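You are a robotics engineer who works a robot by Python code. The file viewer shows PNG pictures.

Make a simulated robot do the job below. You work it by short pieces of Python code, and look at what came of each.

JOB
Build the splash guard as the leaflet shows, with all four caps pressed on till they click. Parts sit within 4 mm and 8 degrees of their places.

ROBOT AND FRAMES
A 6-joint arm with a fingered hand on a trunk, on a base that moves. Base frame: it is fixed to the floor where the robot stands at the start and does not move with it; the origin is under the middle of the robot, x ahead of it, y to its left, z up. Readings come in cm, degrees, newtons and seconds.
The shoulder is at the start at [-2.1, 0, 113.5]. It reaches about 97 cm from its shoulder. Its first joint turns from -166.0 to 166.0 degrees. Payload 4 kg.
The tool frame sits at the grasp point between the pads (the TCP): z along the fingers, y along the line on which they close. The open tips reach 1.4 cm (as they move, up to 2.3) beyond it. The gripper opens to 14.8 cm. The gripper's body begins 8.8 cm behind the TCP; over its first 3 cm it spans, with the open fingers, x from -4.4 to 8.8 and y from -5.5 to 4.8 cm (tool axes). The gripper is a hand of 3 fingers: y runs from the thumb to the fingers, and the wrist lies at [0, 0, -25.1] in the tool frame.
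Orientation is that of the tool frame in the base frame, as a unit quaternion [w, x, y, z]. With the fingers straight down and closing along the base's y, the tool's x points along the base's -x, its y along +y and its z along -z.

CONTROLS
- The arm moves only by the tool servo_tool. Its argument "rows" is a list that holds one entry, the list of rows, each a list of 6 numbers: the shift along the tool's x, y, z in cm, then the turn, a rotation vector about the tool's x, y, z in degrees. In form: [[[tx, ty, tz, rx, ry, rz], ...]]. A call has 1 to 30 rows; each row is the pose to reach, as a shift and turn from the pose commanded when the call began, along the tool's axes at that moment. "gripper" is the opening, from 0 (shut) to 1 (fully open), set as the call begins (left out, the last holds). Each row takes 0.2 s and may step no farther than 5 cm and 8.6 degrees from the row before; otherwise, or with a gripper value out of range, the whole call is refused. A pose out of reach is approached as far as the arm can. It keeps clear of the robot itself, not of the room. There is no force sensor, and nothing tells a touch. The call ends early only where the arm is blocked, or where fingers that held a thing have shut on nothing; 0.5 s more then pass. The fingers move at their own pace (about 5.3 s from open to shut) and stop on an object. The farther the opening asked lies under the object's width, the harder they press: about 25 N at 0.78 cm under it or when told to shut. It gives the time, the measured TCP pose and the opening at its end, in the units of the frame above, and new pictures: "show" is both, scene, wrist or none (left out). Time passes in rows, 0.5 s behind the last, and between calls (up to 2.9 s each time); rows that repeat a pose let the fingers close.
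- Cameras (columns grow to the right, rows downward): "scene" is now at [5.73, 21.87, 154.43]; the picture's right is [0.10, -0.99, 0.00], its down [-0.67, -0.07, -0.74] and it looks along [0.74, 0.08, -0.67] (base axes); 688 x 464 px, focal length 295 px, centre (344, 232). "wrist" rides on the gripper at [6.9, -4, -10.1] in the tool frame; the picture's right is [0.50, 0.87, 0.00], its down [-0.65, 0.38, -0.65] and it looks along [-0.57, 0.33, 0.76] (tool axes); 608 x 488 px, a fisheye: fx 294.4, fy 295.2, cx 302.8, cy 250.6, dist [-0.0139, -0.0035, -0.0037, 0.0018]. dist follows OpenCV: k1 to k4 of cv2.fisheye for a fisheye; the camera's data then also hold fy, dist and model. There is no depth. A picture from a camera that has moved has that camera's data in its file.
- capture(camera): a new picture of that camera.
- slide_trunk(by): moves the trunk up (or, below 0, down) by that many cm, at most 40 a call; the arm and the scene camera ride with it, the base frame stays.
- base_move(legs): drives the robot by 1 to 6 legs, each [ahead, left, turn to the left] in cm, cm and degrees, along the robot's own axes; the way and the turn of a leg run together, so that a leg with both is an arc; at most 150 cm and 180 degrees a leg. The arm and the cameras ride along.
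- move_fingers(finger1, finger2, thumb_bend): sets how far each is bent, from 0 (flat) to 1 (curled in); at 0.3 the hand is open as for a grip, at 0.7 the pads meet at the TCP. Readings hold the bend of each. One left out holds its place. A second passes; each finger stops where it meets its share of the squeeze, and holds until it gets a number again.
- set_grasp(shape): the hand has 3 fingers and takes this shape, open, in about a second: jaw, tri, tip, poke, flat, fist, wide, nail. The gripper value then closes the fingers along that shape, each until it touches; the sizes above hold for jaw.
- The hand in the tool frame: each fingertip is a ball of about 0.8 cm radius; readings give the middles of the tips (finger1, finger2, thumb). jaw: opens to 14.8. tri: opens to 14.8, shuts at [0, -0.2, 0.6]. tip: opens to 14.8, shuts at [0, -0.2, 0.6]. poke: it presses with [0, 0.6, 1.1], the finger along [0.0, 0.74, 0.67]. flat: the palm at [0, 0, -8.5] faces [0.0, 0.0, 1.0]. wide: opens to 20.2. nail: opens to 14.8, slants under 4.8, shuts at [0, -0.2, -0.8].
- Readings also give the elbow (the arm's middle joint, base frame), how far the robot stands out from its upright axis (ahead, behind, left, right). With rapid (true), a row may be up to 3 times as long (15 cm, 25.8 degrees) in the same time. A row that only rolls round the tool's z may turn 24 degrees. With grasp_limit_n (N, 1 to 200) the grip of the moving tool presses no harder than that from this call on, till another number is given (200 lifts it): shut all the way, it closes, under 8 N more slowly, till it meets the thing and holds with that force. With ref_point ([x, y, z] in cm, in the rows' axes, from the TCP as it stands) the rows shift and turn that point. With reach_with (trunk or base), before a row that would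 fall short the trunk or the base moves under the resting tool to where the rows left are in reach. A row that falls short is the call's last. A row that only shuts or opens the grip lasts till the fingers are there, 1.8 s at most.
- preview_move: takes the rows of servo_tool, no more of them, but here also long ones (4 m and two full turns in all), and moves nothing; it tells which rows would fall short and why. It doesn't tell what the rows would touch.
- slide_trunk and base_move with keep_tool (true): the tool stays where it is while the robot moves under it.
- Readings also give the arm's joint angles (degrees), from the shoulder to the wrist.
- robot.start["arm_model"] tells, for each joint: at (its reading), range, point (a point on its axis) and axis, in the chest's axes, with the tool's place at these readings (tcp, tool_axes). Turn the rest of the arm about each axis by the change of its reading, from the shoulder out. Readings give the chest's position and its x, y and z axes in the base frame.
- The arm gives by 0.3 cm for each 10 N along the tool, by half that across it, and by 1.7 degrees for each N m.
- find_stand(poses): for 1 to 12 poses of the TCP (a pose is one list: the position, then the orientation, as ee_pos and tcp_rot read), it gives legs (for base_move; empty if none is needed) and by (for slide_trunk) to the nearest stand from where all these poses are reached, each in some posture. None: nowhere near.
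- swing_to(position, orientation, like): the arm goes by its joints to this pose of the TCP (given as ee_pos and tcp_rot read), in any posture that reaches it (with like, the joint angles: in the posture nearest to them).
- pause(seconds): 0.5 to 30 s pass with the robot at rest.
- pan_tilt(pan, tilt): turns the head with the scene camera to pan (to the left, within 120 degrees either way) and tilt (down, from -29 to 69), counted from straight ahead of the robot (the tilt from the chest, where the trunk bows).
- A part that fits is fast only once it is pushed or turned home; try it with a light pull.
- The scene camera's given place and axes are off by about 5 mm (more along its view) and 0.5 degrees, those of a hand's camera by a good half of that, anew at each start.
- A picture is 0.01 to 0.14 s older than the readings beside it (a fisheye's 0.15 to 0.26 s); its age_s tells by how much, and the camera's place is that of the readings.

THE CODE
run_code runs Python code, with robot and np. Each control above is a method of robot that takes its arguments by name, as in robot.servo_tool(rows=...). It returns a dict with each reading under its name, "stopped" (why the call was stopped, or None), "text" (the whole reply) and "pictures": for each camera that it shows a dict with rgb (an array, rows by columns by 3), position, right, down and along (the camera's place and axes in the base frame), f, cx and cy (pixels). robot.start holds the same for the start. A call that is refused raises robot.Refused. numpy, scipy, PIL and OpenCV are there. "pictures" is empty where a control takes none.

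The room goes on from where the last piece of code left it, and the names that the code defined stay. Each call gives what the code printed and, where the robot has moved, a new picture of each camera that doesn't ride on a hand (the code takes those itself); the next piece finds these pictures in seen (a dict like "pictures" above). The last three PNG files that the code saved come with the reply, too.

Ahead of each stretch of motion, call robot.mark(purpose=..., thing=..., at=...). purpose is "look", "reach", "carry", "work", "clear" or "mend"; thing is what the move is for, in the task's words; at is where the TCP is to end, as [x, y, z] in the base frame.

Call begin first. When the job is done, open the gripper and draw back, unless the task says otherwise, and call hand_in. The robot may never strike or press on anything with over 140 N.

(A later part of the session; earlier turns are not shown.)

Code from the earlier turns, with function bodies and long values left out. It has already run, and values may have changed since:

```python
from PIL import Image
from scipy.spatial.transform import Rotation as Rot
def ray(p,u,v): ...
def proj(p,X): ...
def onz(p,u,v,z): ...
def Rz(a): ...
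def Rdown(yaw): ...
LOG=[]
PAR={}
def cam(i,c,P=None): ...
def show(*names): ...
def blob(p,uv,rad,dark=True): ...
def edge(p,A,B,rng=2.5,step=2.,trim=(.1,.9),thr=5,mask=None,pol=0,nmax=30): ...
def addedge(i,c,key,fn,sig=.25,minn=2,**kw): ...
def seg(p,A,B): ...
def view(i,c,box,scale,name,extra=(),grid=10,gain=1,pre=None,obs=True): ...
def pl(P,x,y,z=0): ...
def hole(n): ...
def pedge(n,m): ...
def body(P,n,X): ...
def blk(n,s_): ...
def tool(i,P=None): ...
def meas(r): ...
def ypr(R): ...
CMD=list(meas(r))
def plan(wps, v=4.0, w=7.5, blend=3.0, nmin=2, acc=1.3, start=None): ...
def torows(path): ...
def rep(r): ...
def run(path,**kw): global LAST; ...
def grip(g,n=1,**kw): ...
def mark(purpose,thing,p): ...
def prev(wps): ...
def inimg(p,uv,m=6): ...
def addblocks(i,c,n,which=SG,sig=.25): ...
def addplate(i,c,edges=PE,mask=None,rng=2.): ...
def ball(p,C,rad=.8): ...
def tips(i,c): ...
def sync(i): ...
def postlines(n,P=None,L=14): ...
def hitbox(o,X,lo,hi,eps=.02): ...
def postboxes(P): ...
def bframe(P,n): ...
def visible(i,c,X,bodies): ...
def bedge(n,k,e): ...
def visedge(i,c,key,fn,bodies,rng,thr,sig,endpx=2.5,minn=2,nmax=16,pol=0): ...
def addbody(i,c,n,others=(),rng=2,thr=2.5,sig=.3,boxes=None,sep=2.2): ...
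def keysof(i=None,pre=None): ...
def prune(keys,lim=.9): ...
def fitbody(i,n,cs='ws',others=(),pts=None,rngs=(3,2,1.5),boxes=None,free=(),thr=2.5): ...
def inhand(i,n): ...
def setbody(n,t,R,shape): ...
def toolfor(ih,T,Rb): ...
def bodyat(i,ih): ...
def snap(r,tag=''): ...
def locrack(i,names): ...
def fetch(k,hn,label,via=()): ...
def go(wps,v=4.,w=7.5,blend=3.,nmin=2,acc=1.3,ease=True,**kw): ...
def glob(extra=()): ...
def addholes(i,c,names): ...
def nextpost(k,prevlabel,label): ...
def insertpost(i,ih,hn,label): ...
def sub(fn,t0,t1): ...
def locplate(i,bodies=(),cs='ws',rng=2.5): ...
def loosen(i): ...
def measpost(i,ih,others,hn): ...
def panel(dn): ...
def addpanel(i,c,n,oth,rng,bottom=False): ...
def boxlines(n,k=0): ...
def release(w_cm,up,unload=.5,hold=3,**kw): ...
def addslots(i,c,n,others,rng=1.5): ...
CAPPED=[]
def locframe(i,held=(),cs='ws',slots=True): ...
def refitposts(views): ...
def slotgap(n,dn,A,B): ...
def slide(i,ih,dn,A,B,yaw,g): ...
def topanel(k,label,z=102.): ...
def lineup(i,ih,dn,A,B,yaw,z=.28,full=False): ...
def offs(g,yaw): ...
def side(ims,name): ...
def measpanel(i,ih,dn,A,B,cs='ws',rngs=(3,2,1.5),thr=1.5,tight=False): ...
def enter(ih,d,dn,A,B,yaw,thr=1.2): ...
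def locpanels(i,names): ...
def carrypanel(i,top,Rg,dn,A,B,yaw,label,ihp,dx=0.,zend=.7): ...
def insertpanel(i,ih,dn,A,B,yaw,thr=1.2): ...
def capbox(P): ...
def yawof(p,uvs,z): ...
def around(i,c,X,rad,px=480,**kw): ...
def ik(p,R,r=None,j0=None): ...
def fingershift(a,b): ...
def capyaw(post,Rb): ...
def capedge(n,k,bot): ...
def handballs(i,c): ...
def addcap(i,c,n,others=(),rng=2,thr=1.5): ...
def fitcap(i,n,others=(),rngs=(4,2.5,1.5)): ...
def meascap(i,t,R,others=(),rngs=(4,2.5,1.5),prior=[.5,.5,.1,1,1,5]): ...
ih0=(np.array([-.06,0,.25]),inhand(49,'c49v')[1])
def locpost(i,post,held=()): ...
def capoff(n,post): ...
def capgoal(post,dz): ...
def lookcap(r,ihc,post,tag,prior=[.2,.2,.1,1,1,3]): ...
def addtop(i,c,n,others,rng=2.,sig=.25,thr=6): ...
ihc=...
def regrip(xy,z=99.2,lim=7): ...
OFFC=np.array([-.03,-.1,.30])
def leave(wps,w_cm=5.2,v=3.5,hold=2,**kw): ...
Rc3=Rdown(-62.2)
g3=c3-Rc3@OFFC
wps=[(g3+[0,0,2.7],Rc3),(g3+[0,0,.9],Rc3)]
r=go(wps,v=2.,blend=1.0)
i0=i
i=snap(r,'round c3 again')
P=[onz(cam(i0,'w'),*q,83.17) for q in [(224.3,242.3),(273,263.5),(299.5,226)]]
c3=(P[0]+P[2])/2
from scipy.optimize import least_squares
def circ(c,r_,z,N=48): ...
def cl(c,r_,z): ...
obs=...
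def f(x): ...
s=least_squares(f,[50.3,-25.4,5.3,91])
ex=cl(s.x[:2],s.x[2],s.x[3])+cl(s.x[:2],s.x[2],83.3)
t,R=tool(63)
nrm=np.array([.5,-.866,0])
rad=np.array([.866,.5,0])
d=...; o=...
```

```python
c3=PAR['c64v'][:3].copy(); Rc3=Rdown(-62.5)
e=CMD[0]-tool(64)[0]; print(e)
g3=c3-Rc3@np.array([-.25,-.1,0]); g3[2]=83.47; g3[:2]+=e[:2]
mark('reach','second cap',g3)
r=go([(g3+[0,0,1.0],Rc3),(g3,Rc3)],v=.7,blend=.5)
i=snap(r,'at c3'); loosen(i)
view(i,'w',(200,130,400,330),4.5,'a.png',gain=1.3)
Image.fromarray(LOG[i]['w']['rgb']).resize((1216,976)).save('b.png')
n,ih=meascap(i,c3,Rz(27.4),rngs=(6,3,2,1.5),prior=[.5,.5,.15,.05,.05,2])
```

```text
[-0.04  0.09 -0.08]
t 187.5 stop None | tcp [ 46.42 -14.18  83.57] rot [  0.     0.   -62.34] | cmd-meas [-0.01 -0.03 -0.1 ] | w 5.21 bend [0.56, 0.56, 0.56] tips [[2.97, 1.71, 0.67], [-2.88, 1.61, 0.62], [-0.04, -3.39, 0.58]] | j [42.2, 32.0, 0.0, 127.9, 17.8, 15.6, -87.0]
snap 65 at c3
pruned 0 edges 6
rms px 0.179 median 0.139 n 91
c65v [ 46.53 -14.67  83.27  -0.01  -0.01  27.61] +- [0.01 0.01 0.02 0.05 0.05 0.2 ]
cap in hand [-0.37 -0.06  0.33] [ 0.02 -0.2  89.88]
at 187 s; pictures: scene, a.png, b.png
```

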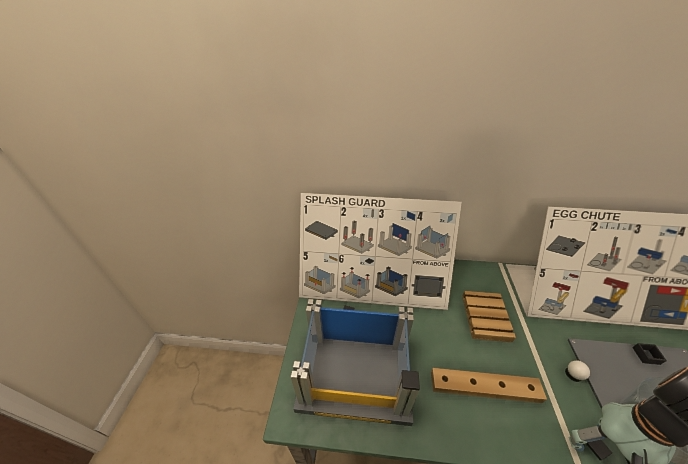

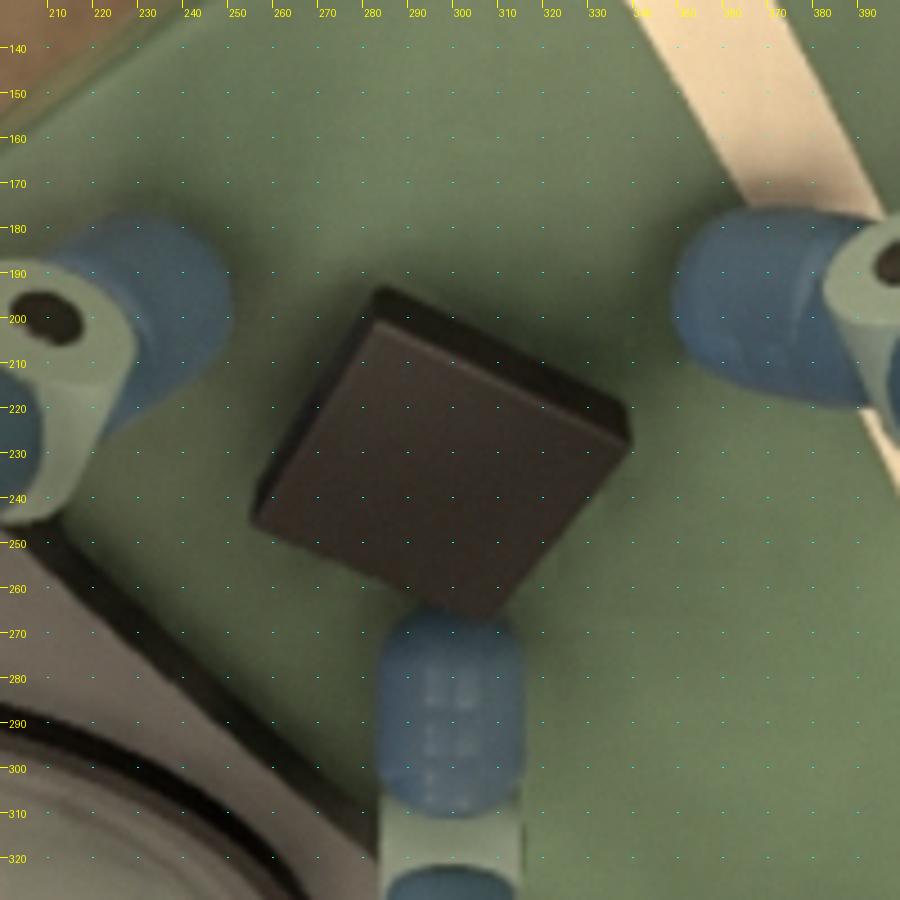

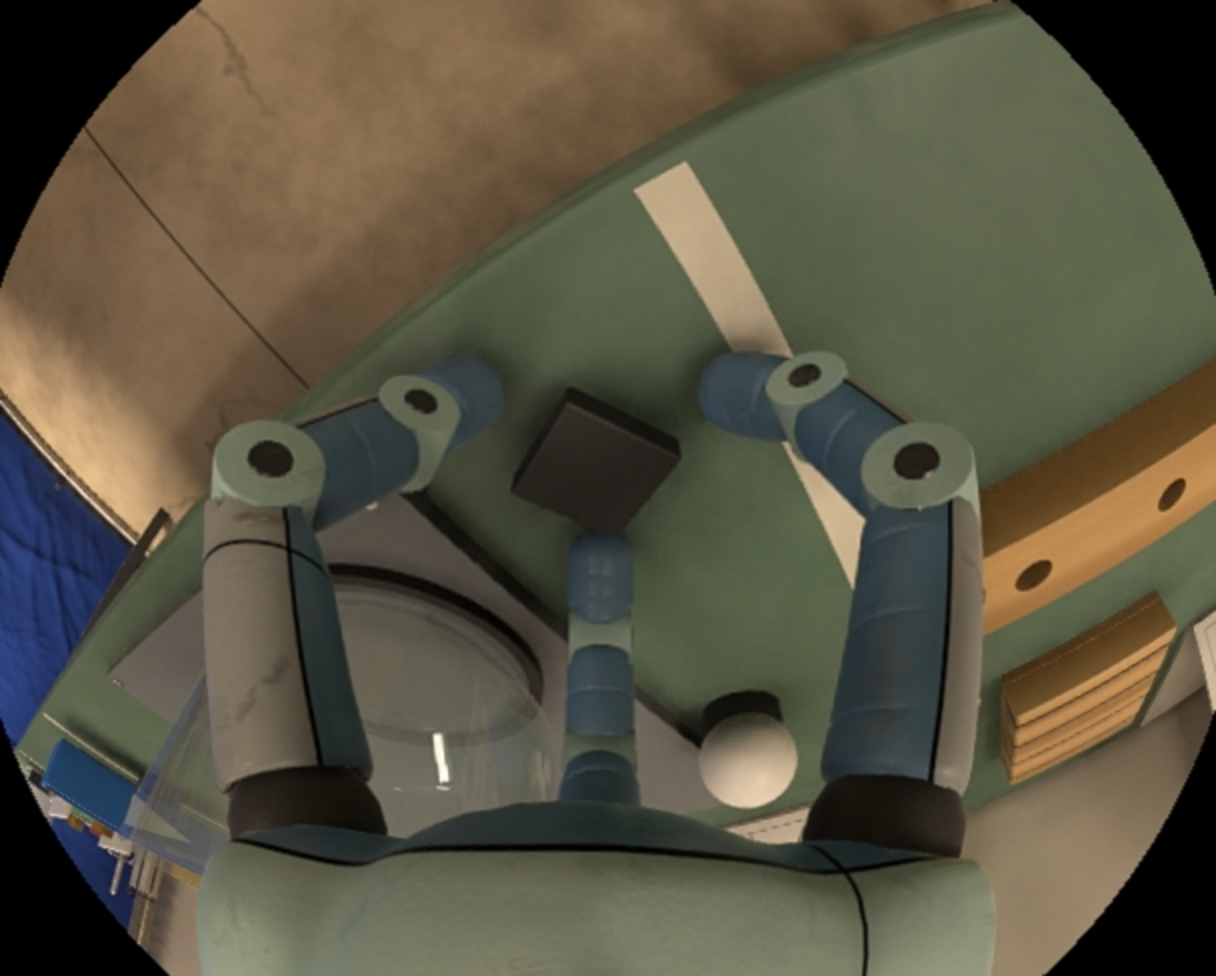

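```python
r=go([(CMD[0]+CMD[1]@[-.2,0,0]+[0,0,.0],None)],nmin=2,ease=False,gripper=0,grasp_limit_n=9)
i=snap(r,'c3 gripped'); loosen(i)
n,ih=meascap(i,*bodyat(i,ihc),rngs=(6,3,2,1.5),prior=[.5,.5,.15,1,1,5])
view(i,'w',(230,150,380,290),6,'a.png',gain=1.3)
```

```text
t 188.4 stop None | tcp [ 46.53 -14.33  83.53] rot [  0.07   0.09 -62.34] | cmd-meas [-0.03 -0.06 -0.06] | w 3.13 bend [0.6, 0.61, 0.61] tips [[2.25, 1.31, 0.64], [-2.16, 1.23, 0.68], [-0.08, -2.44, 0.58]] | j [42.3, 32.1, 0.0, 127.5, 17.4, 16.0, -86.7]
snap 66 c3 gripped
pruned 0 edges 6
rms px 0.215 median 0.106 n 74
c66v [ 46.59 -14.5   83.26  -0.93  -0.99 -60.55] +- [0.01 0.01 0.03 0.33 0.42 0.21]
cap in hand [-0.06 -0.2   0.36] [ 0.46 -1.43  1.68]
at 188 s; pictures: scene, a.png
```

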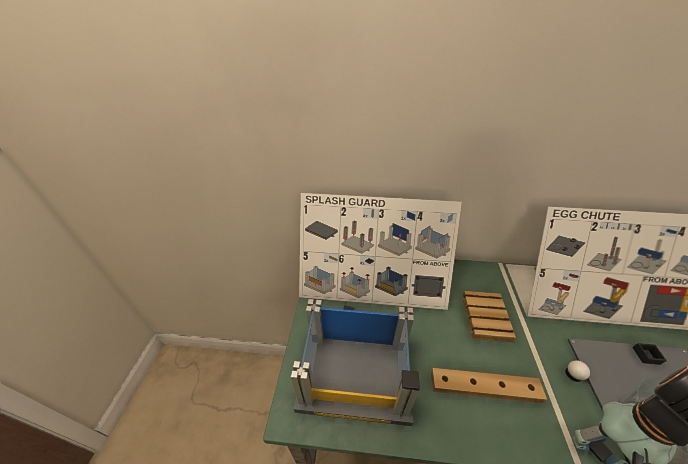

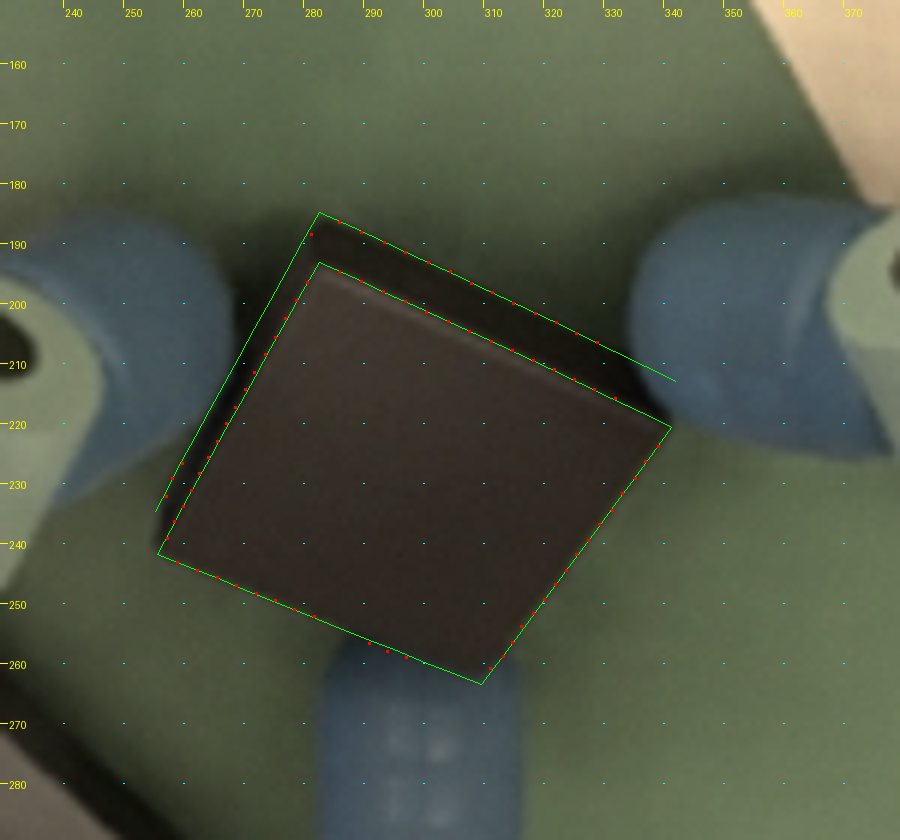

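```python
i=snap(r,'c3 gripped2'); loosen(i)
n,ih=meascap(i,*bodyat(i,ihc),rngs=(6,3,2,1.5),prior=[.5,.5,.15,1,1,5])
view(i,'w',(230,150,380,290),6,'a.png',gain=1.3)
```

```text
snap 67 c3 gripped2
pruned 0 edges 6
rms px 0.189 median 0.105 n 75
c67v [ 46.59 -14.5   83.26  -0.82  -0.78 -60.53] +- [0.01 0.01 0.03 0.32 0.41 0.21]
cap in hand [-0.06 -0.2   0.36] [ 0.32 -1.23  1.7 ]
at 188 s; pictures: a.png
```

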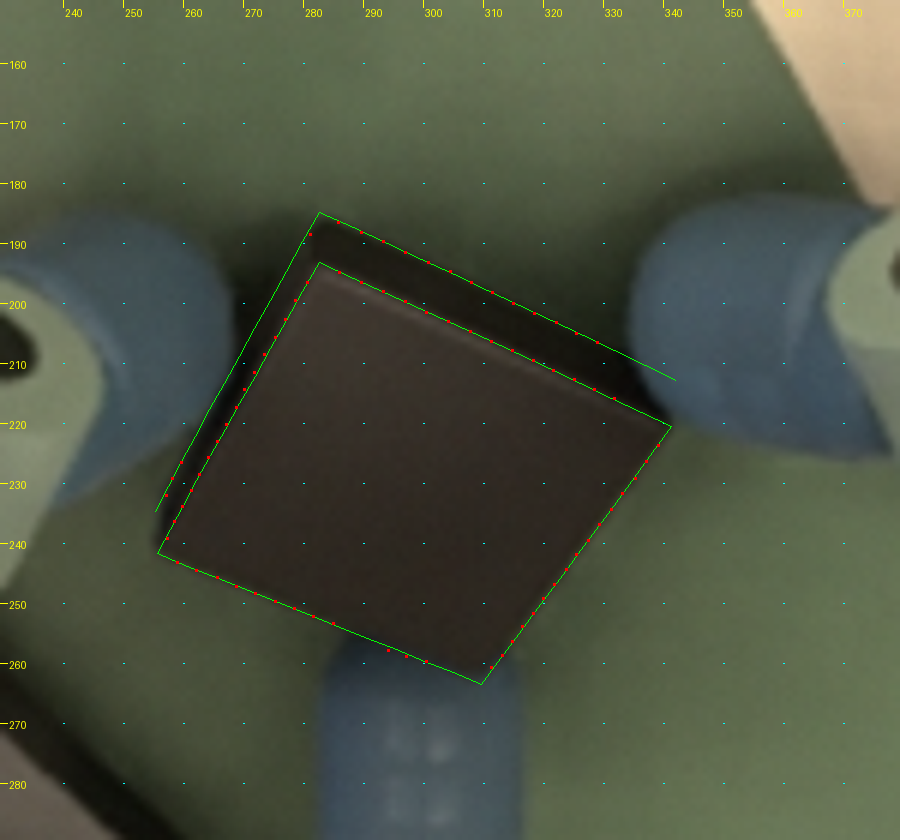

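```python
ihc=(np.array([-.07,0.,.3]),ih0[1]); 
T,Rt=toolfor(ihc,capgoal('FL',1.1),Rz(0.3)); Rt=Rdown(0); print(T,ypr(Rt))
p0=CMD[0].copy()
wps=[(p0+[0,.6,4],CMD[1]),([46.8,2.,102.],Rdown(-45)),([47.6,20.,103.5],Rdown(-25)),([T[0],T[1],103.2],Rt),(T,Rt)]
prev(wps)
mark('carry','second cap',T-[0,0,1])
def lift_go(wps,v=3.5,**kw):
    p0=CMD[0].copy()
    path=[(p0+[0,0,.01],CMD[1]),(p0+[0,0,.1],CMD[1])]+plan(wps,v=v,start=(p0+[0,0,.1],CMD[1]),**kw)
    pe,Re=path[-1]; path=path[:-1]+[(pe+.12*(path[-2][0]-pe),Re),(pe,Re)]
    return run(path)
r=lift_go(wps,v=4.)
i,n,ih,d,y=lookcap(r,ihc,'FL','cap at FL',prior=[.3,.3,.15,1,1,3])
Image.fromarray(LOG[i]['w']['rgb']).resize((1216,976)).save('b.png')
```

```text
[ 48.77  44.21 100.24] [0. 0. 0.]
every row is in reach
fingertips at the last pose, as now bent (base frame): [[33.3, 55.9, 99.6], [37.6, 56.9, 99.4], [36.5, 52.9, 99.6]]
t 193.7 stop None | tcp [ 48.67  44.28 100.04] rot [-0.07  0.36 -0.1 ] | cmd-meas [ 0.09 -0.07  0.2 ] | w 3.22 bend [0.61, 0.62, 0.61] tips [[2.19, 1.26, 0.57], [-1.92, 1.19, 0.62], [-0.03, -2.19, 0.59]] | j [-48.5, 17.2, 0.0, 112.9, -6.9, 45.8, -36.9]
snap 68 cap at FL
pruned 2 of 46
rms px 0.258 median 0.162 n 283
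vw68 [-0.14  0.04 -0.1  -0.04  0.   -0.1 ] +- [0.01 0.02 0.02 0.04 0.04 0.03]
pruned 0 edges 6
rms px 0.237 median 0.095 n 56
c68v [48.71 44.17 99.81 -1.75 -0.18  1.68] +- [0.02 0.01 0.04 0.43 0.38 0.3 ]
cap in hand [-0.03 -0.12  0.26] [-1.61 -0.71  1.77]
cap underside - post top [-0.13 -0.06  0.97] tilt [-1.75 -0.18] yaw 1.54
tool [ 48.69  44.29 100.07] cmd [ 48.77  44.21 100.24]
at 194 s; pictures: scene, a.png, b.png
```

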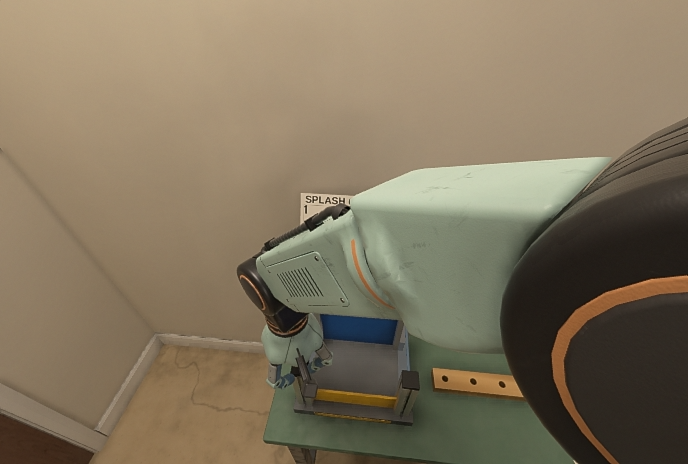

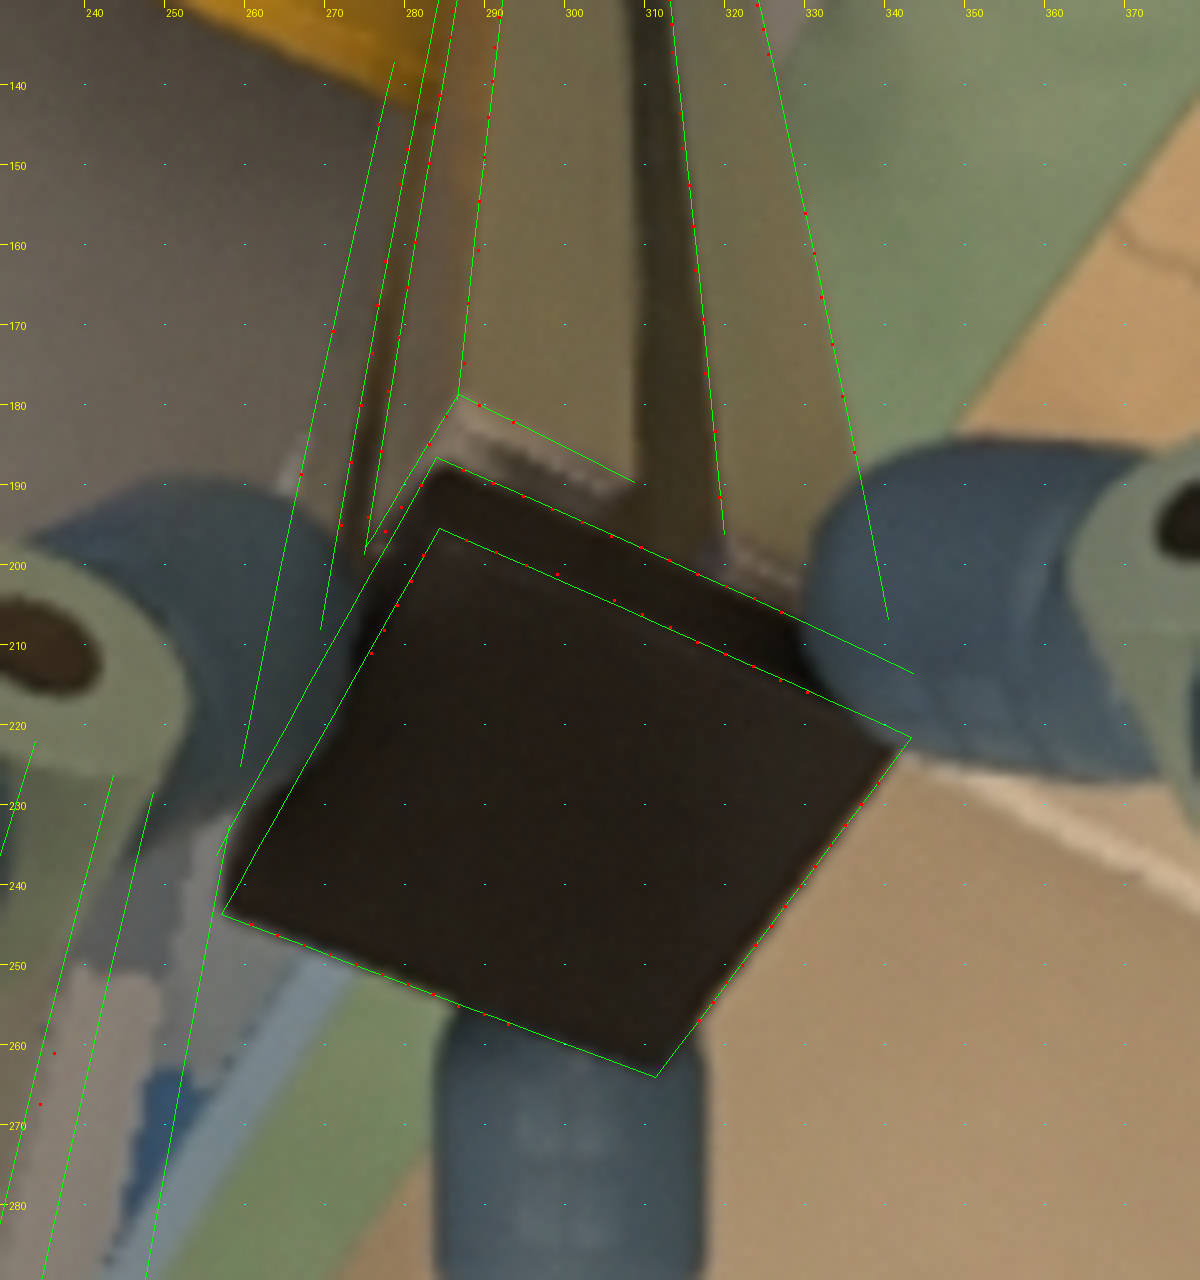

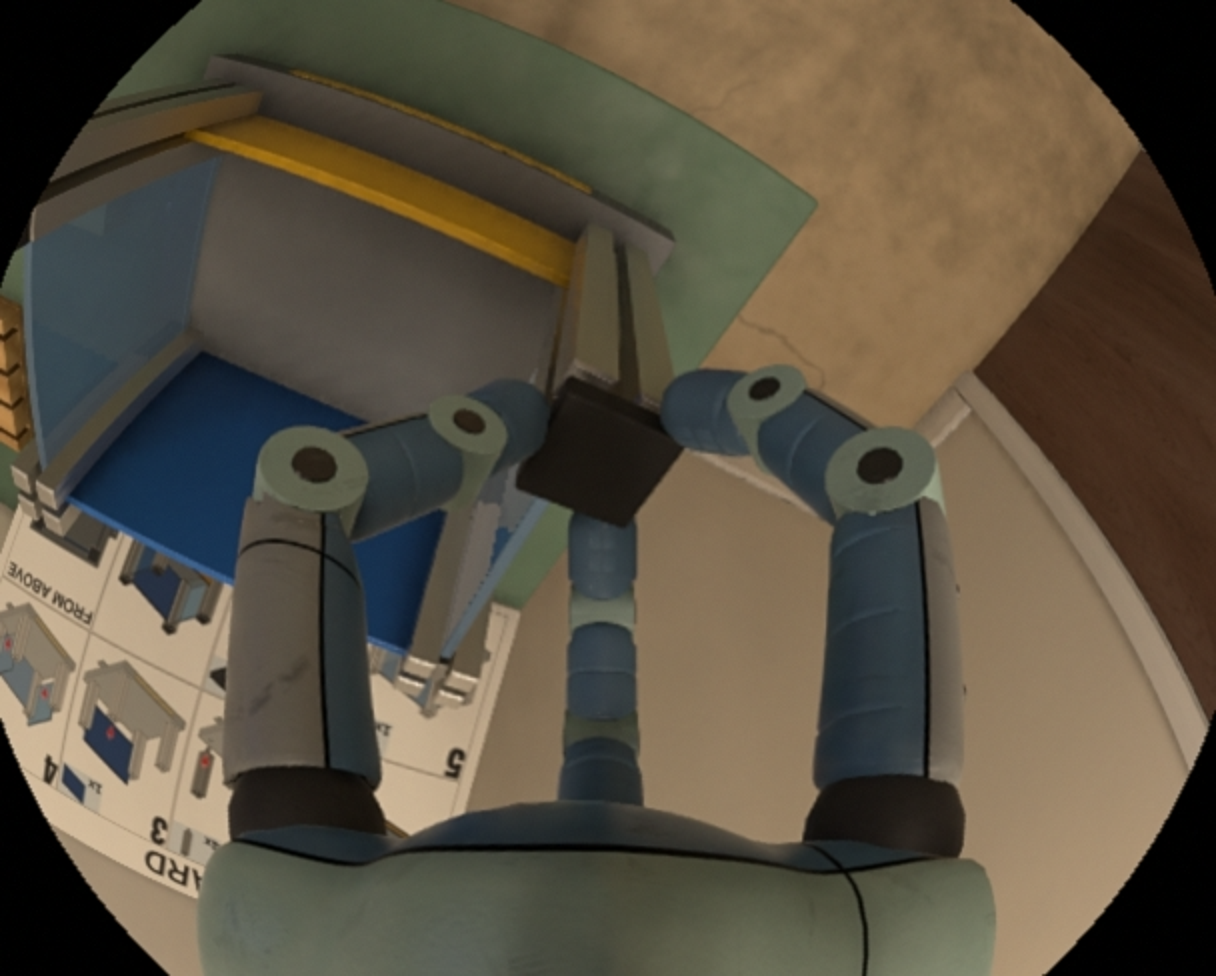

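```python
Rn=Rot.from_rotvec(np.radians([1.0,0,-1.4])).as_matrix()@CMD[1]
p1=CMD[0]+[.12,.06,0]
r=go([(p1+[0,0,-.2],Rn),(p1+[0,0,-.85],Rn)],v=.25,blend=.1)
i,n,ih,d,y=lookcap(r,ih,'FL','cap in FL',prior=[.2,.2,.1,1,1,3])
side([view(k,'w',(245,165,355,275),7,None,gain=1.6,obs=False) for k in (58,i)],'a.png')
```

```text
t 194.9 stop None | tcp [48.88 44.38 99.44] rot [ 0.84  0.23 -1.36] | cmd-meas [ 0.01 -0.11 -0.05] | w 3.17 bend [0.61, 0.62, 0.62] tips [[2.11, 1.23, 0.6], [-1.92, 1.19, 0.62], [-0.03, -2.19, 0.59]] | j [-48.0, 17.6, 0.0, 113.8, -6.5, 43.6, -36.2]
snap 69 cap in FL
pruned 2 of 43
rms px 0.304 median 0.164 n 276
vw69 [-0.21  0.07 -0.11 -0.15 -0.25  0.05] +- [0.01 0.02 0.01 0.04 0.04 0.03]
pruned 0 edges 6
rms px 0.242 median 0.113 n 56
c69v [48.88 44.2  99.01 -0.43 -0.99  0.37] +- [0.02 0.01 0.03 0.4  0.35 0.23]
cap in hand [-0.06 -0.09  0.3 ] [-1.12 -1.01  1.82]
cap underside - post top [ 0.05 -0.01  0.17] tilt [-0.43 -0.99] yaw 0.22
tool [48.82 44.29 99.32] cmd [48.89 44.27 99.39]
at 195 s; pictures: scene, a.png
```

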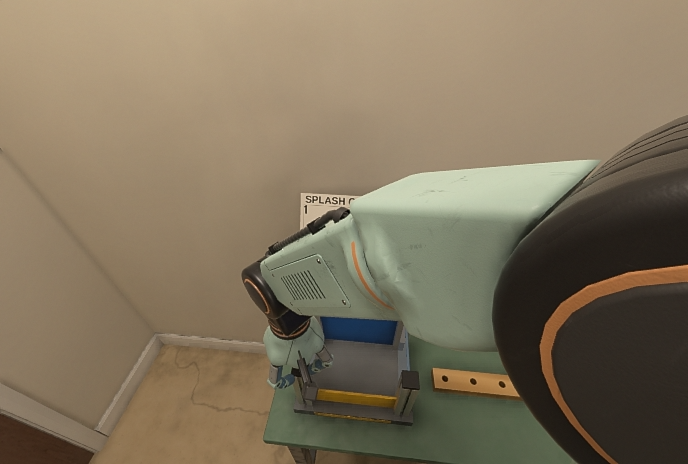

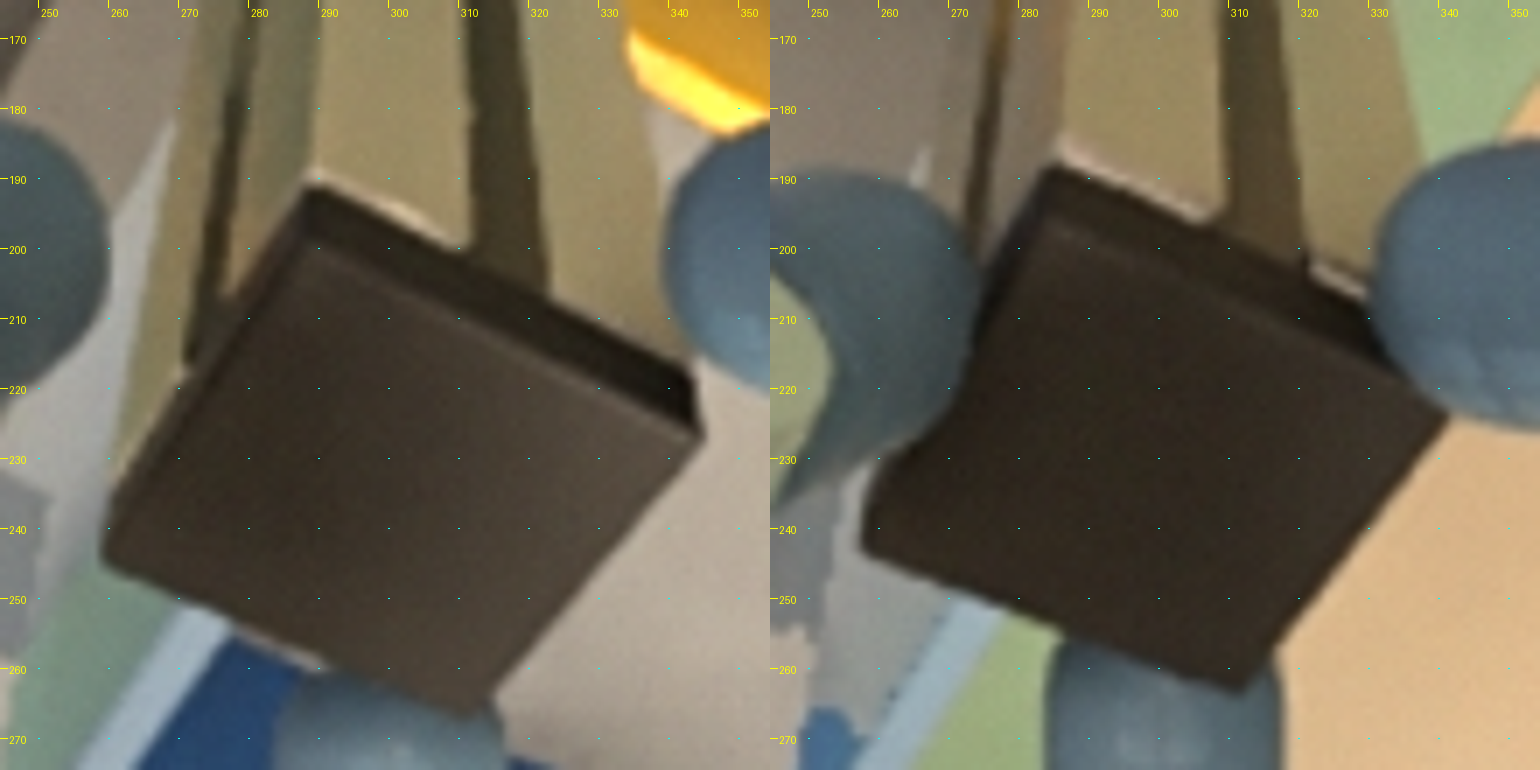

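```python
zc=CMD[0][2]
mark('work','cap on front-left post',CMD[0]+[0,0,-.3])
p0=CMD[0].copy()+[-.03,0,0]
r=run([(p0+[0,0,dz],CMD[1]) for dz in (-.05,-.15,-.4,-.7,-1.0,-1.2,-1.25)],gripper=0,grasp_limit_n=30)
i,n,ih2,d,y=lookcap(r,ih,'FL','cap pressed FL',prior=[.2,.2,.2,1,1,3])
side([view(k,'w',(245,165,355,275),7,None,gain=1.6,obs=False) for k in (69,i)],'a.png')
```

```text
t 196.5 stop None | tcp [48.93 44.28 98.96] rot [ 1.25 -0.18 -1.36] | cmd-meas [-0.07 -0.01 -0.82] | w 3.28 bend [0.63, 0.64, 0.62] tips [[2.15, 1.07, 0.35], [-1.99, 0.96, 0.47], [0.03, -1.93, 0.29]] | j [-47.9, 18.0, 0.0, 114.2, -6.6, 42.5, -36.2]
snap 70 cap pressed FL
pruned 1 of 43
rms px 0.391 median 0.216 n 276
vw70 [-0.03 -0.1   0.01  0.04 -0.01  0.02] +- [0.01 0.02 0.01 0.04 0.03 0.03]
pruned 0 edges 3
rms px 0.169 median 0.095 n 31
c70v [48.94 44.16 98.89  0.12 -1.11  0.28] +- [0.04 0.2  0.05 0.94 0.51 0.69]
cap in hand [-0.09 -0.09  0.04] [-0.99 -1.15  1.71]
cap underside - post top [ 0.11 -0.05  0.05] tilt [ 0.12 -1.11] yaw 0.14
tool [48.85 44.25 98.93] cmd [48.86 44.27 98.14]
at 197 s; pictures: scene, a.png
```

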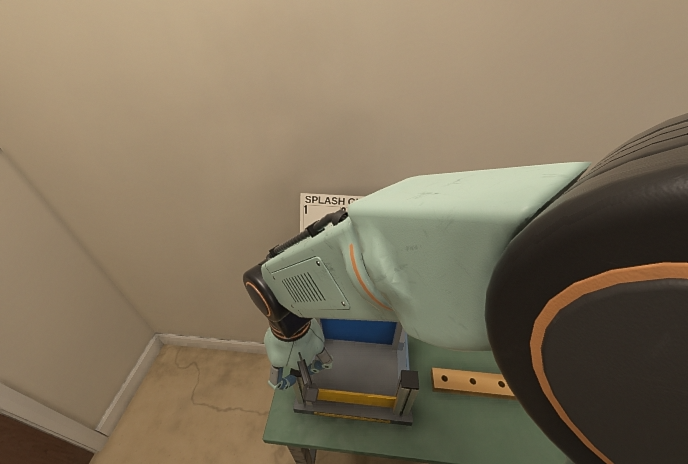

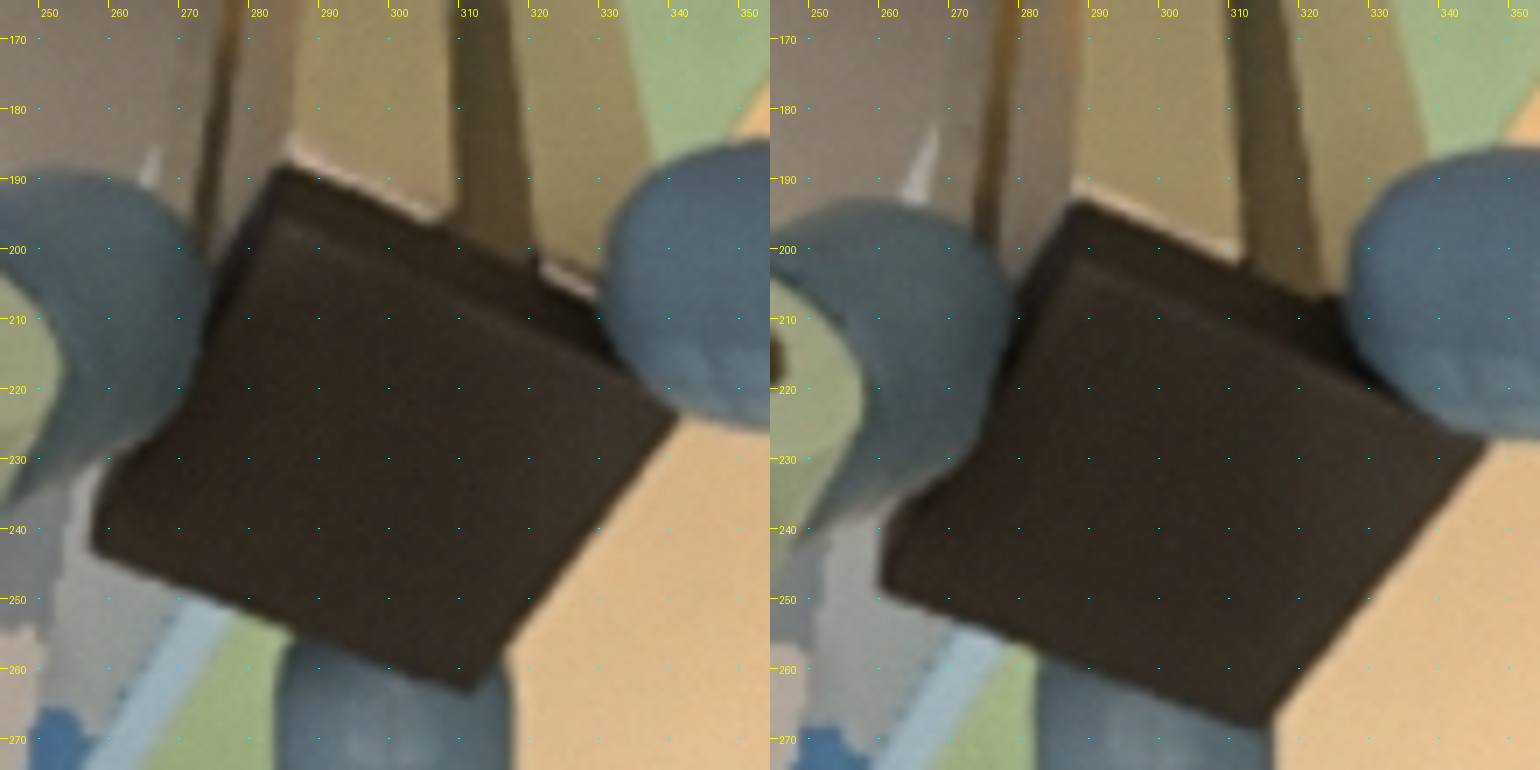

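```python
p0=CMD[0].copy(); p0[2]=zc
r=run([(p0+[0,0,dz],CMD[1]) for dz in (-.6,-.15)],gripper=0,grasp_limit_n=12)
ia=snap(r,'unloaded FL')
r=run([(p0+[0,0,dz],CMD[1]) for dz in (-.1,0.,.2,.38,.4)],gripper=0,grasp_limit_n=3)
i,n,ih2,d,y=lookcap(r,ih,'FL','cap pulled FL',prior=[.2,.2,.2,1,1,3])
side([view(k,'w',(245,165,355,275),7,None,gain=1.6,obs=False) for k in (ia,i)],'a.png')
```

```text
t 197.4 stop None | tcp [48.92 44.26 99.13] rot [ 0.83  0.11 -1.47] | cmd-meas [-0.06  0.01  0.11] | w 3.24 bend [0.62, 0.63, 0.62] tips [[2.09, 0.96, 0.41], [-1.99, 0.96, 0.47], [0.01, -1.92, 0.43]] | j [-48.0, 17.7, 0.0, 113.9, -6.7, 43.3, -36.1]
snap 71 unloaded FL
t 198.6 stop None | tcp [48.97 44.3  99.78] rot [ 0.94  0.1  -1.47] | cmd-meas [-0.11 -0.03  0.01] | w 3.2 bend [0.61, 0.62, 0.61] tips [[2.19, 1.05, 0.63], [-2.01, 1.07, 0.54], [0.02, -2.16, 0.5]] | j [-48.1, 17.2, 0.0, 113.7, -6.5, 44.1, -36.2]
snap 72 cap pulled FL
pruned 2 of 44
rms px 0.345 median 0.21 n 286
vw72 [-0.24  0.06 -0.31 -0.1  -0.36  0.04] +- [0.01 0.02 0.01 0.04 0.04 0.03]
pruned 0 edges 6
rms px 0.189 median 0.132 n 59
c72v [48.79 44.22 99.23 -0.5  -0.6  -0.07] +- [0.02 0.01 0.03 0.43 0.37 0.24]
cap in hand [-0.05 -0.05  0.29] [-1.23 -0.42  1.31]
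cap underside - post top [-0.04  0.01  0.38] tilt [-0.5 -0.6] yaw -0.21
tool [48.75 44.27 99.52] cmd [48.86 44.27 99.79]
at 199 s; pictures: scene, a.png
```

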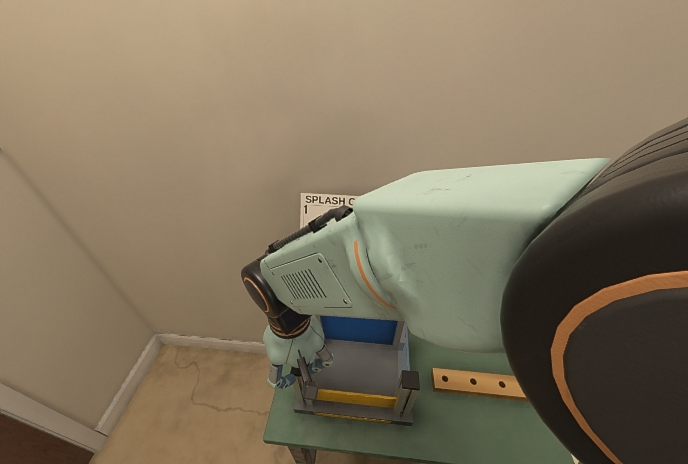

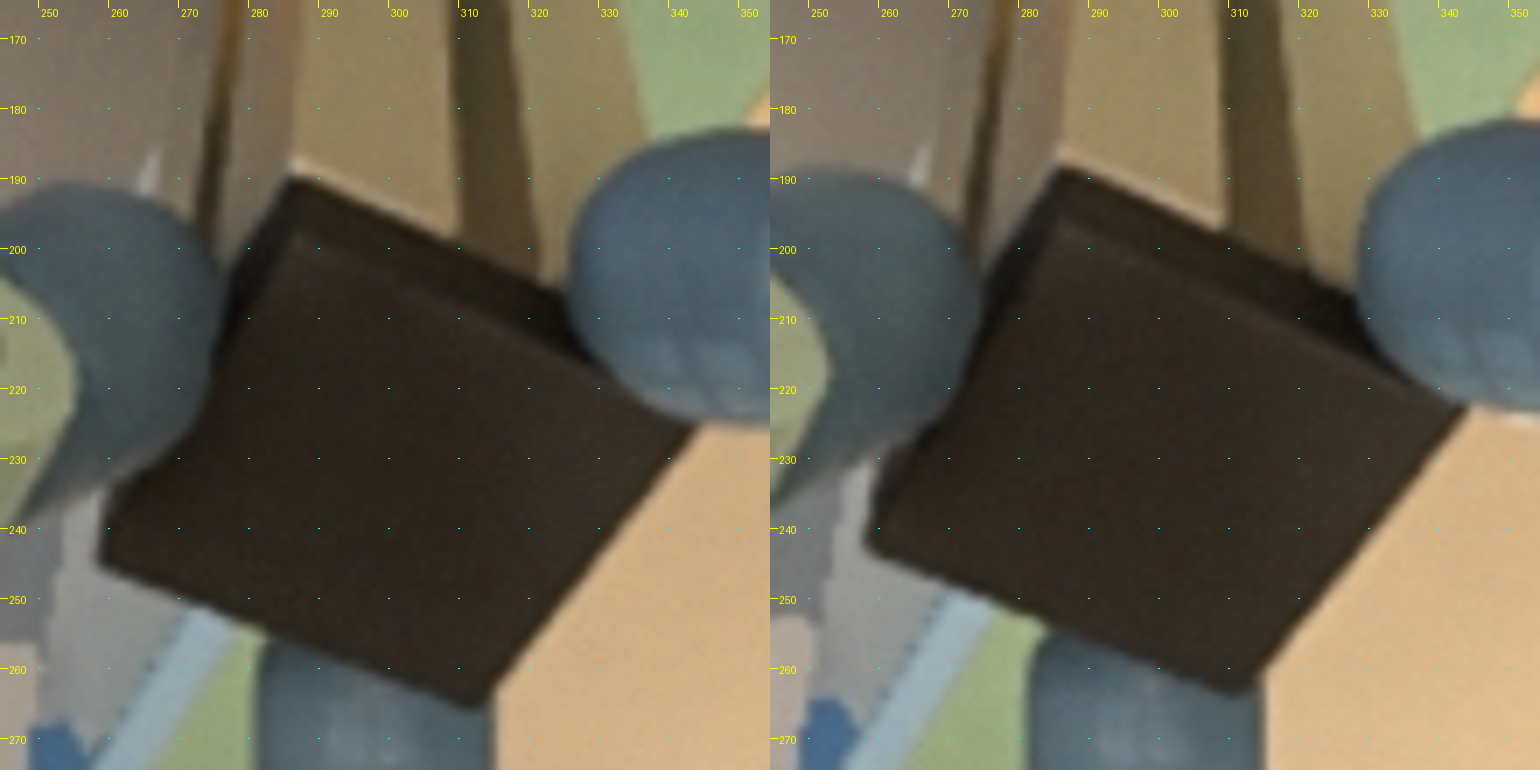

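```python
r=go([(CMD[0]+[0,0,-.04],None)],v=.1,nmin=3,gripper=0,grasp_limit_n=1)
ib=i; i=snap(r,'soft hold FL')
side([view(k,'w',(245,165,355,275),7,None,gain=1.6,obs=False) for k in (ib,i)],'a.png')
```

```text
t 199.6 stop None | tcp [48.96 44.3  99.76] rot [ 0.84  0.23 -1.47] | cmd-meas [-0.1  -0.04 -0.01] | w 3.36 bend [0.6, 0.62, 0.61] tips [[2.3, 1.07, 0.54], [-2.07, 1.05, 0.58], [-0.04, -2.36, 0.45]] | j [-48.1, 17.2, 0.0, 113.7, -6.5, 44.1, -36.2]
snap 73 soft hold FL
at 200 s; pictures: scene, a.png
```

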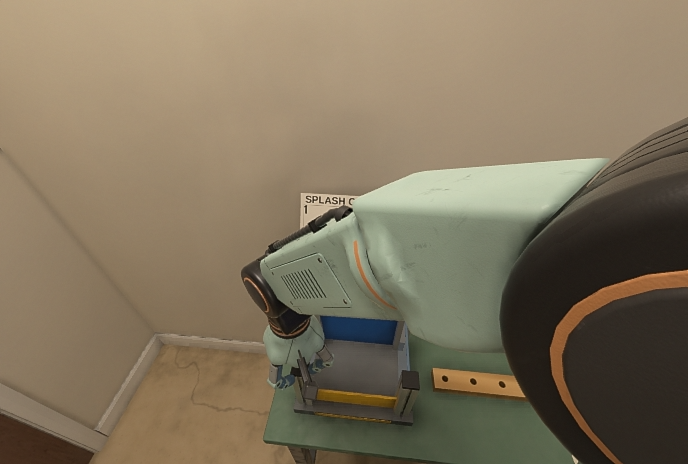

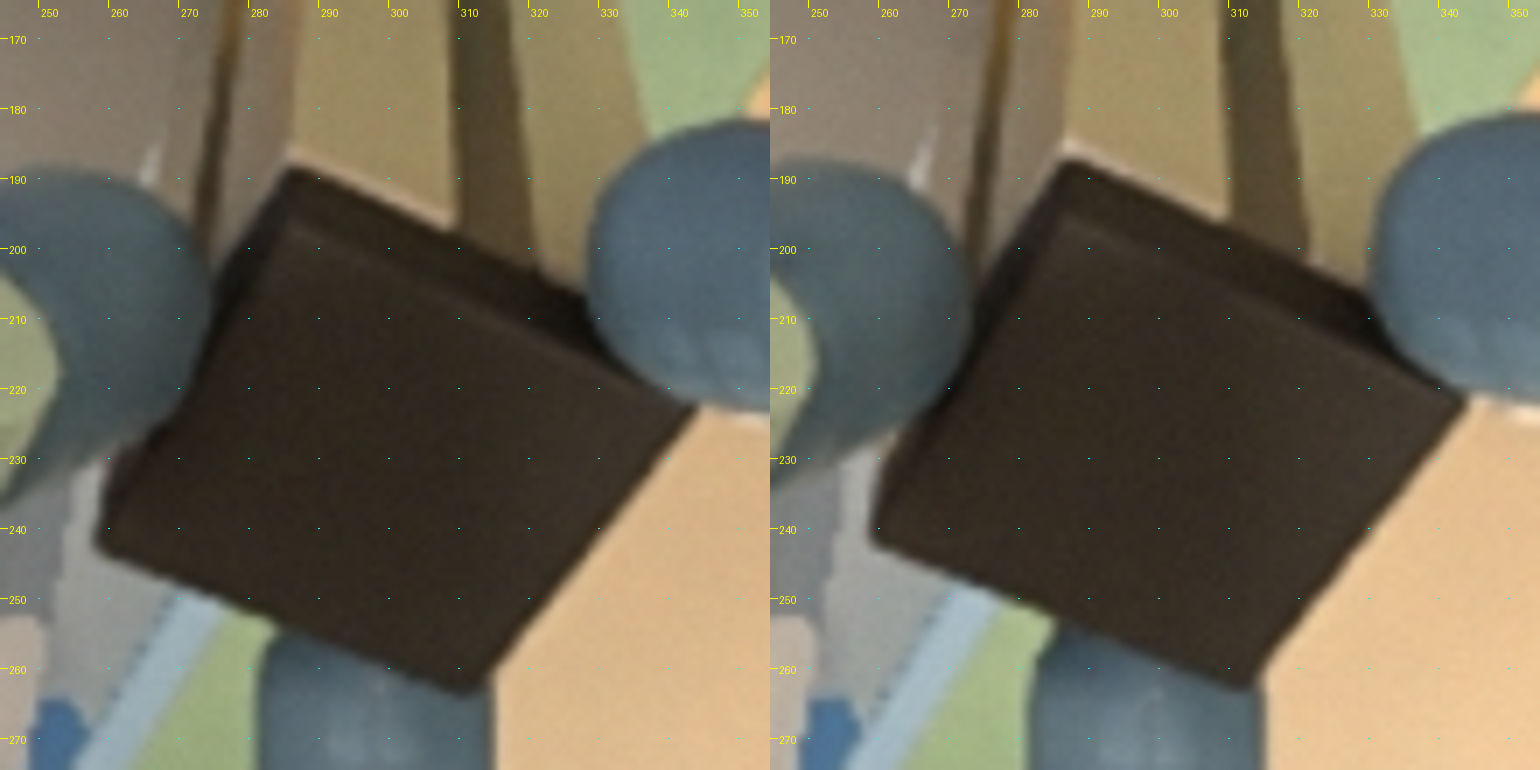

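```python
CAPPED.append('FL'); setbody('capFL',capgoal('FL',0.15),Rz(0.2),capbox)
c1=np.array([71.84,37.54,83.2]); Rc1=Rdown(-99.3); g1=c1-Rc1@OFFC
p0=CMD[0].copy()
wps=[([p0[0],p0[1],103.],CMD[1]),([g1[0],g1[1],104.],Rc1),(g1+[0,0,2.8],Rc1)]
prev(wps+[(g1,Rc1)]); print(ik(g1,Rc1))
r=go([([p0[0],p0[1],zc-.22],None)],v=.25,nmin=2,ease=False,gripper=0,grasp_limit_n=5)
mark('reach','third cap',g1)
r=leave(wps,w_cm=5.0,v=3.5,w=8.)
i=snap(r,'hover c1'); loosen(i)
setbody('tmp',c1,Rz(-9.3),capbox)
view(i,'w',(200,110,400,310),4.5,'a.png',gain=1.3,extra=boxlines('tmp'))
Image.fromarray(LOG[i]['w']['rgb']).resize((1216,976)).save('b.png')
n,ih=meascap(i,c1,Rz(-9.3),rngs=(10,6,3,2,1.5),prior=[.5,.5,.15,.05,.05,2])
```

```text
every row is in reach
fingertips at the last pose, as now bent (base frame): [[60.8, 57.1, 82.7], [61.2, 52.7, 82.7], [57.6, 54.5, 82.8]]
(array([-25.7,  49.8,   0. ,  80.8,  -4.5,  43.1,  38. ]), np.float64(0.0))
t 200.6 stop None | tcp [48.93 44.38 99.22] rot [ 0.94  0.1  -1.47] | cmd-meas [-0.07 -0.12 -0.05] | w 3.16 bend [0.61, 0.62, 0.62] tips [[2.21, 1.08, 0.59], [-1.96, 0.98, 0.54], [-0.07, -2.25, 0.51]] | j [-48.0, 17.7, 0.0, 113.9, -6.6, 43.4, -36.1]
t 206.5 stop None | tcp [71.87 37.64 86.22] rot [ -0.12   0.19 -99.29] | cmd-meas [ 0.07 -0.09  0.08] | w 4.9 bend [0.57, 0.57, 0.57] tips [[2.91, 1.57, 0.67], [-2.8, 1.62, 0.6], [0.03, -3.3, 0.62]] | j [-25.9, 47.1, 0.0, 81.2, -4.2, 45.8, 37.8]
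snap 74 hover c1
pruned 0 edges 6
rms px 0.263 median 0.187 n 89
c74v [71.95 37.53 83.15  0.   -0.   -9.3 ] +- [0.01 0.02 0.03 0.05 0.05 0.23]
cap in hand [-0.03 -0.09  3.04] [ 0.24  0.07 89.96]
at 206 s; pictures: scene, a.png, b.png
```

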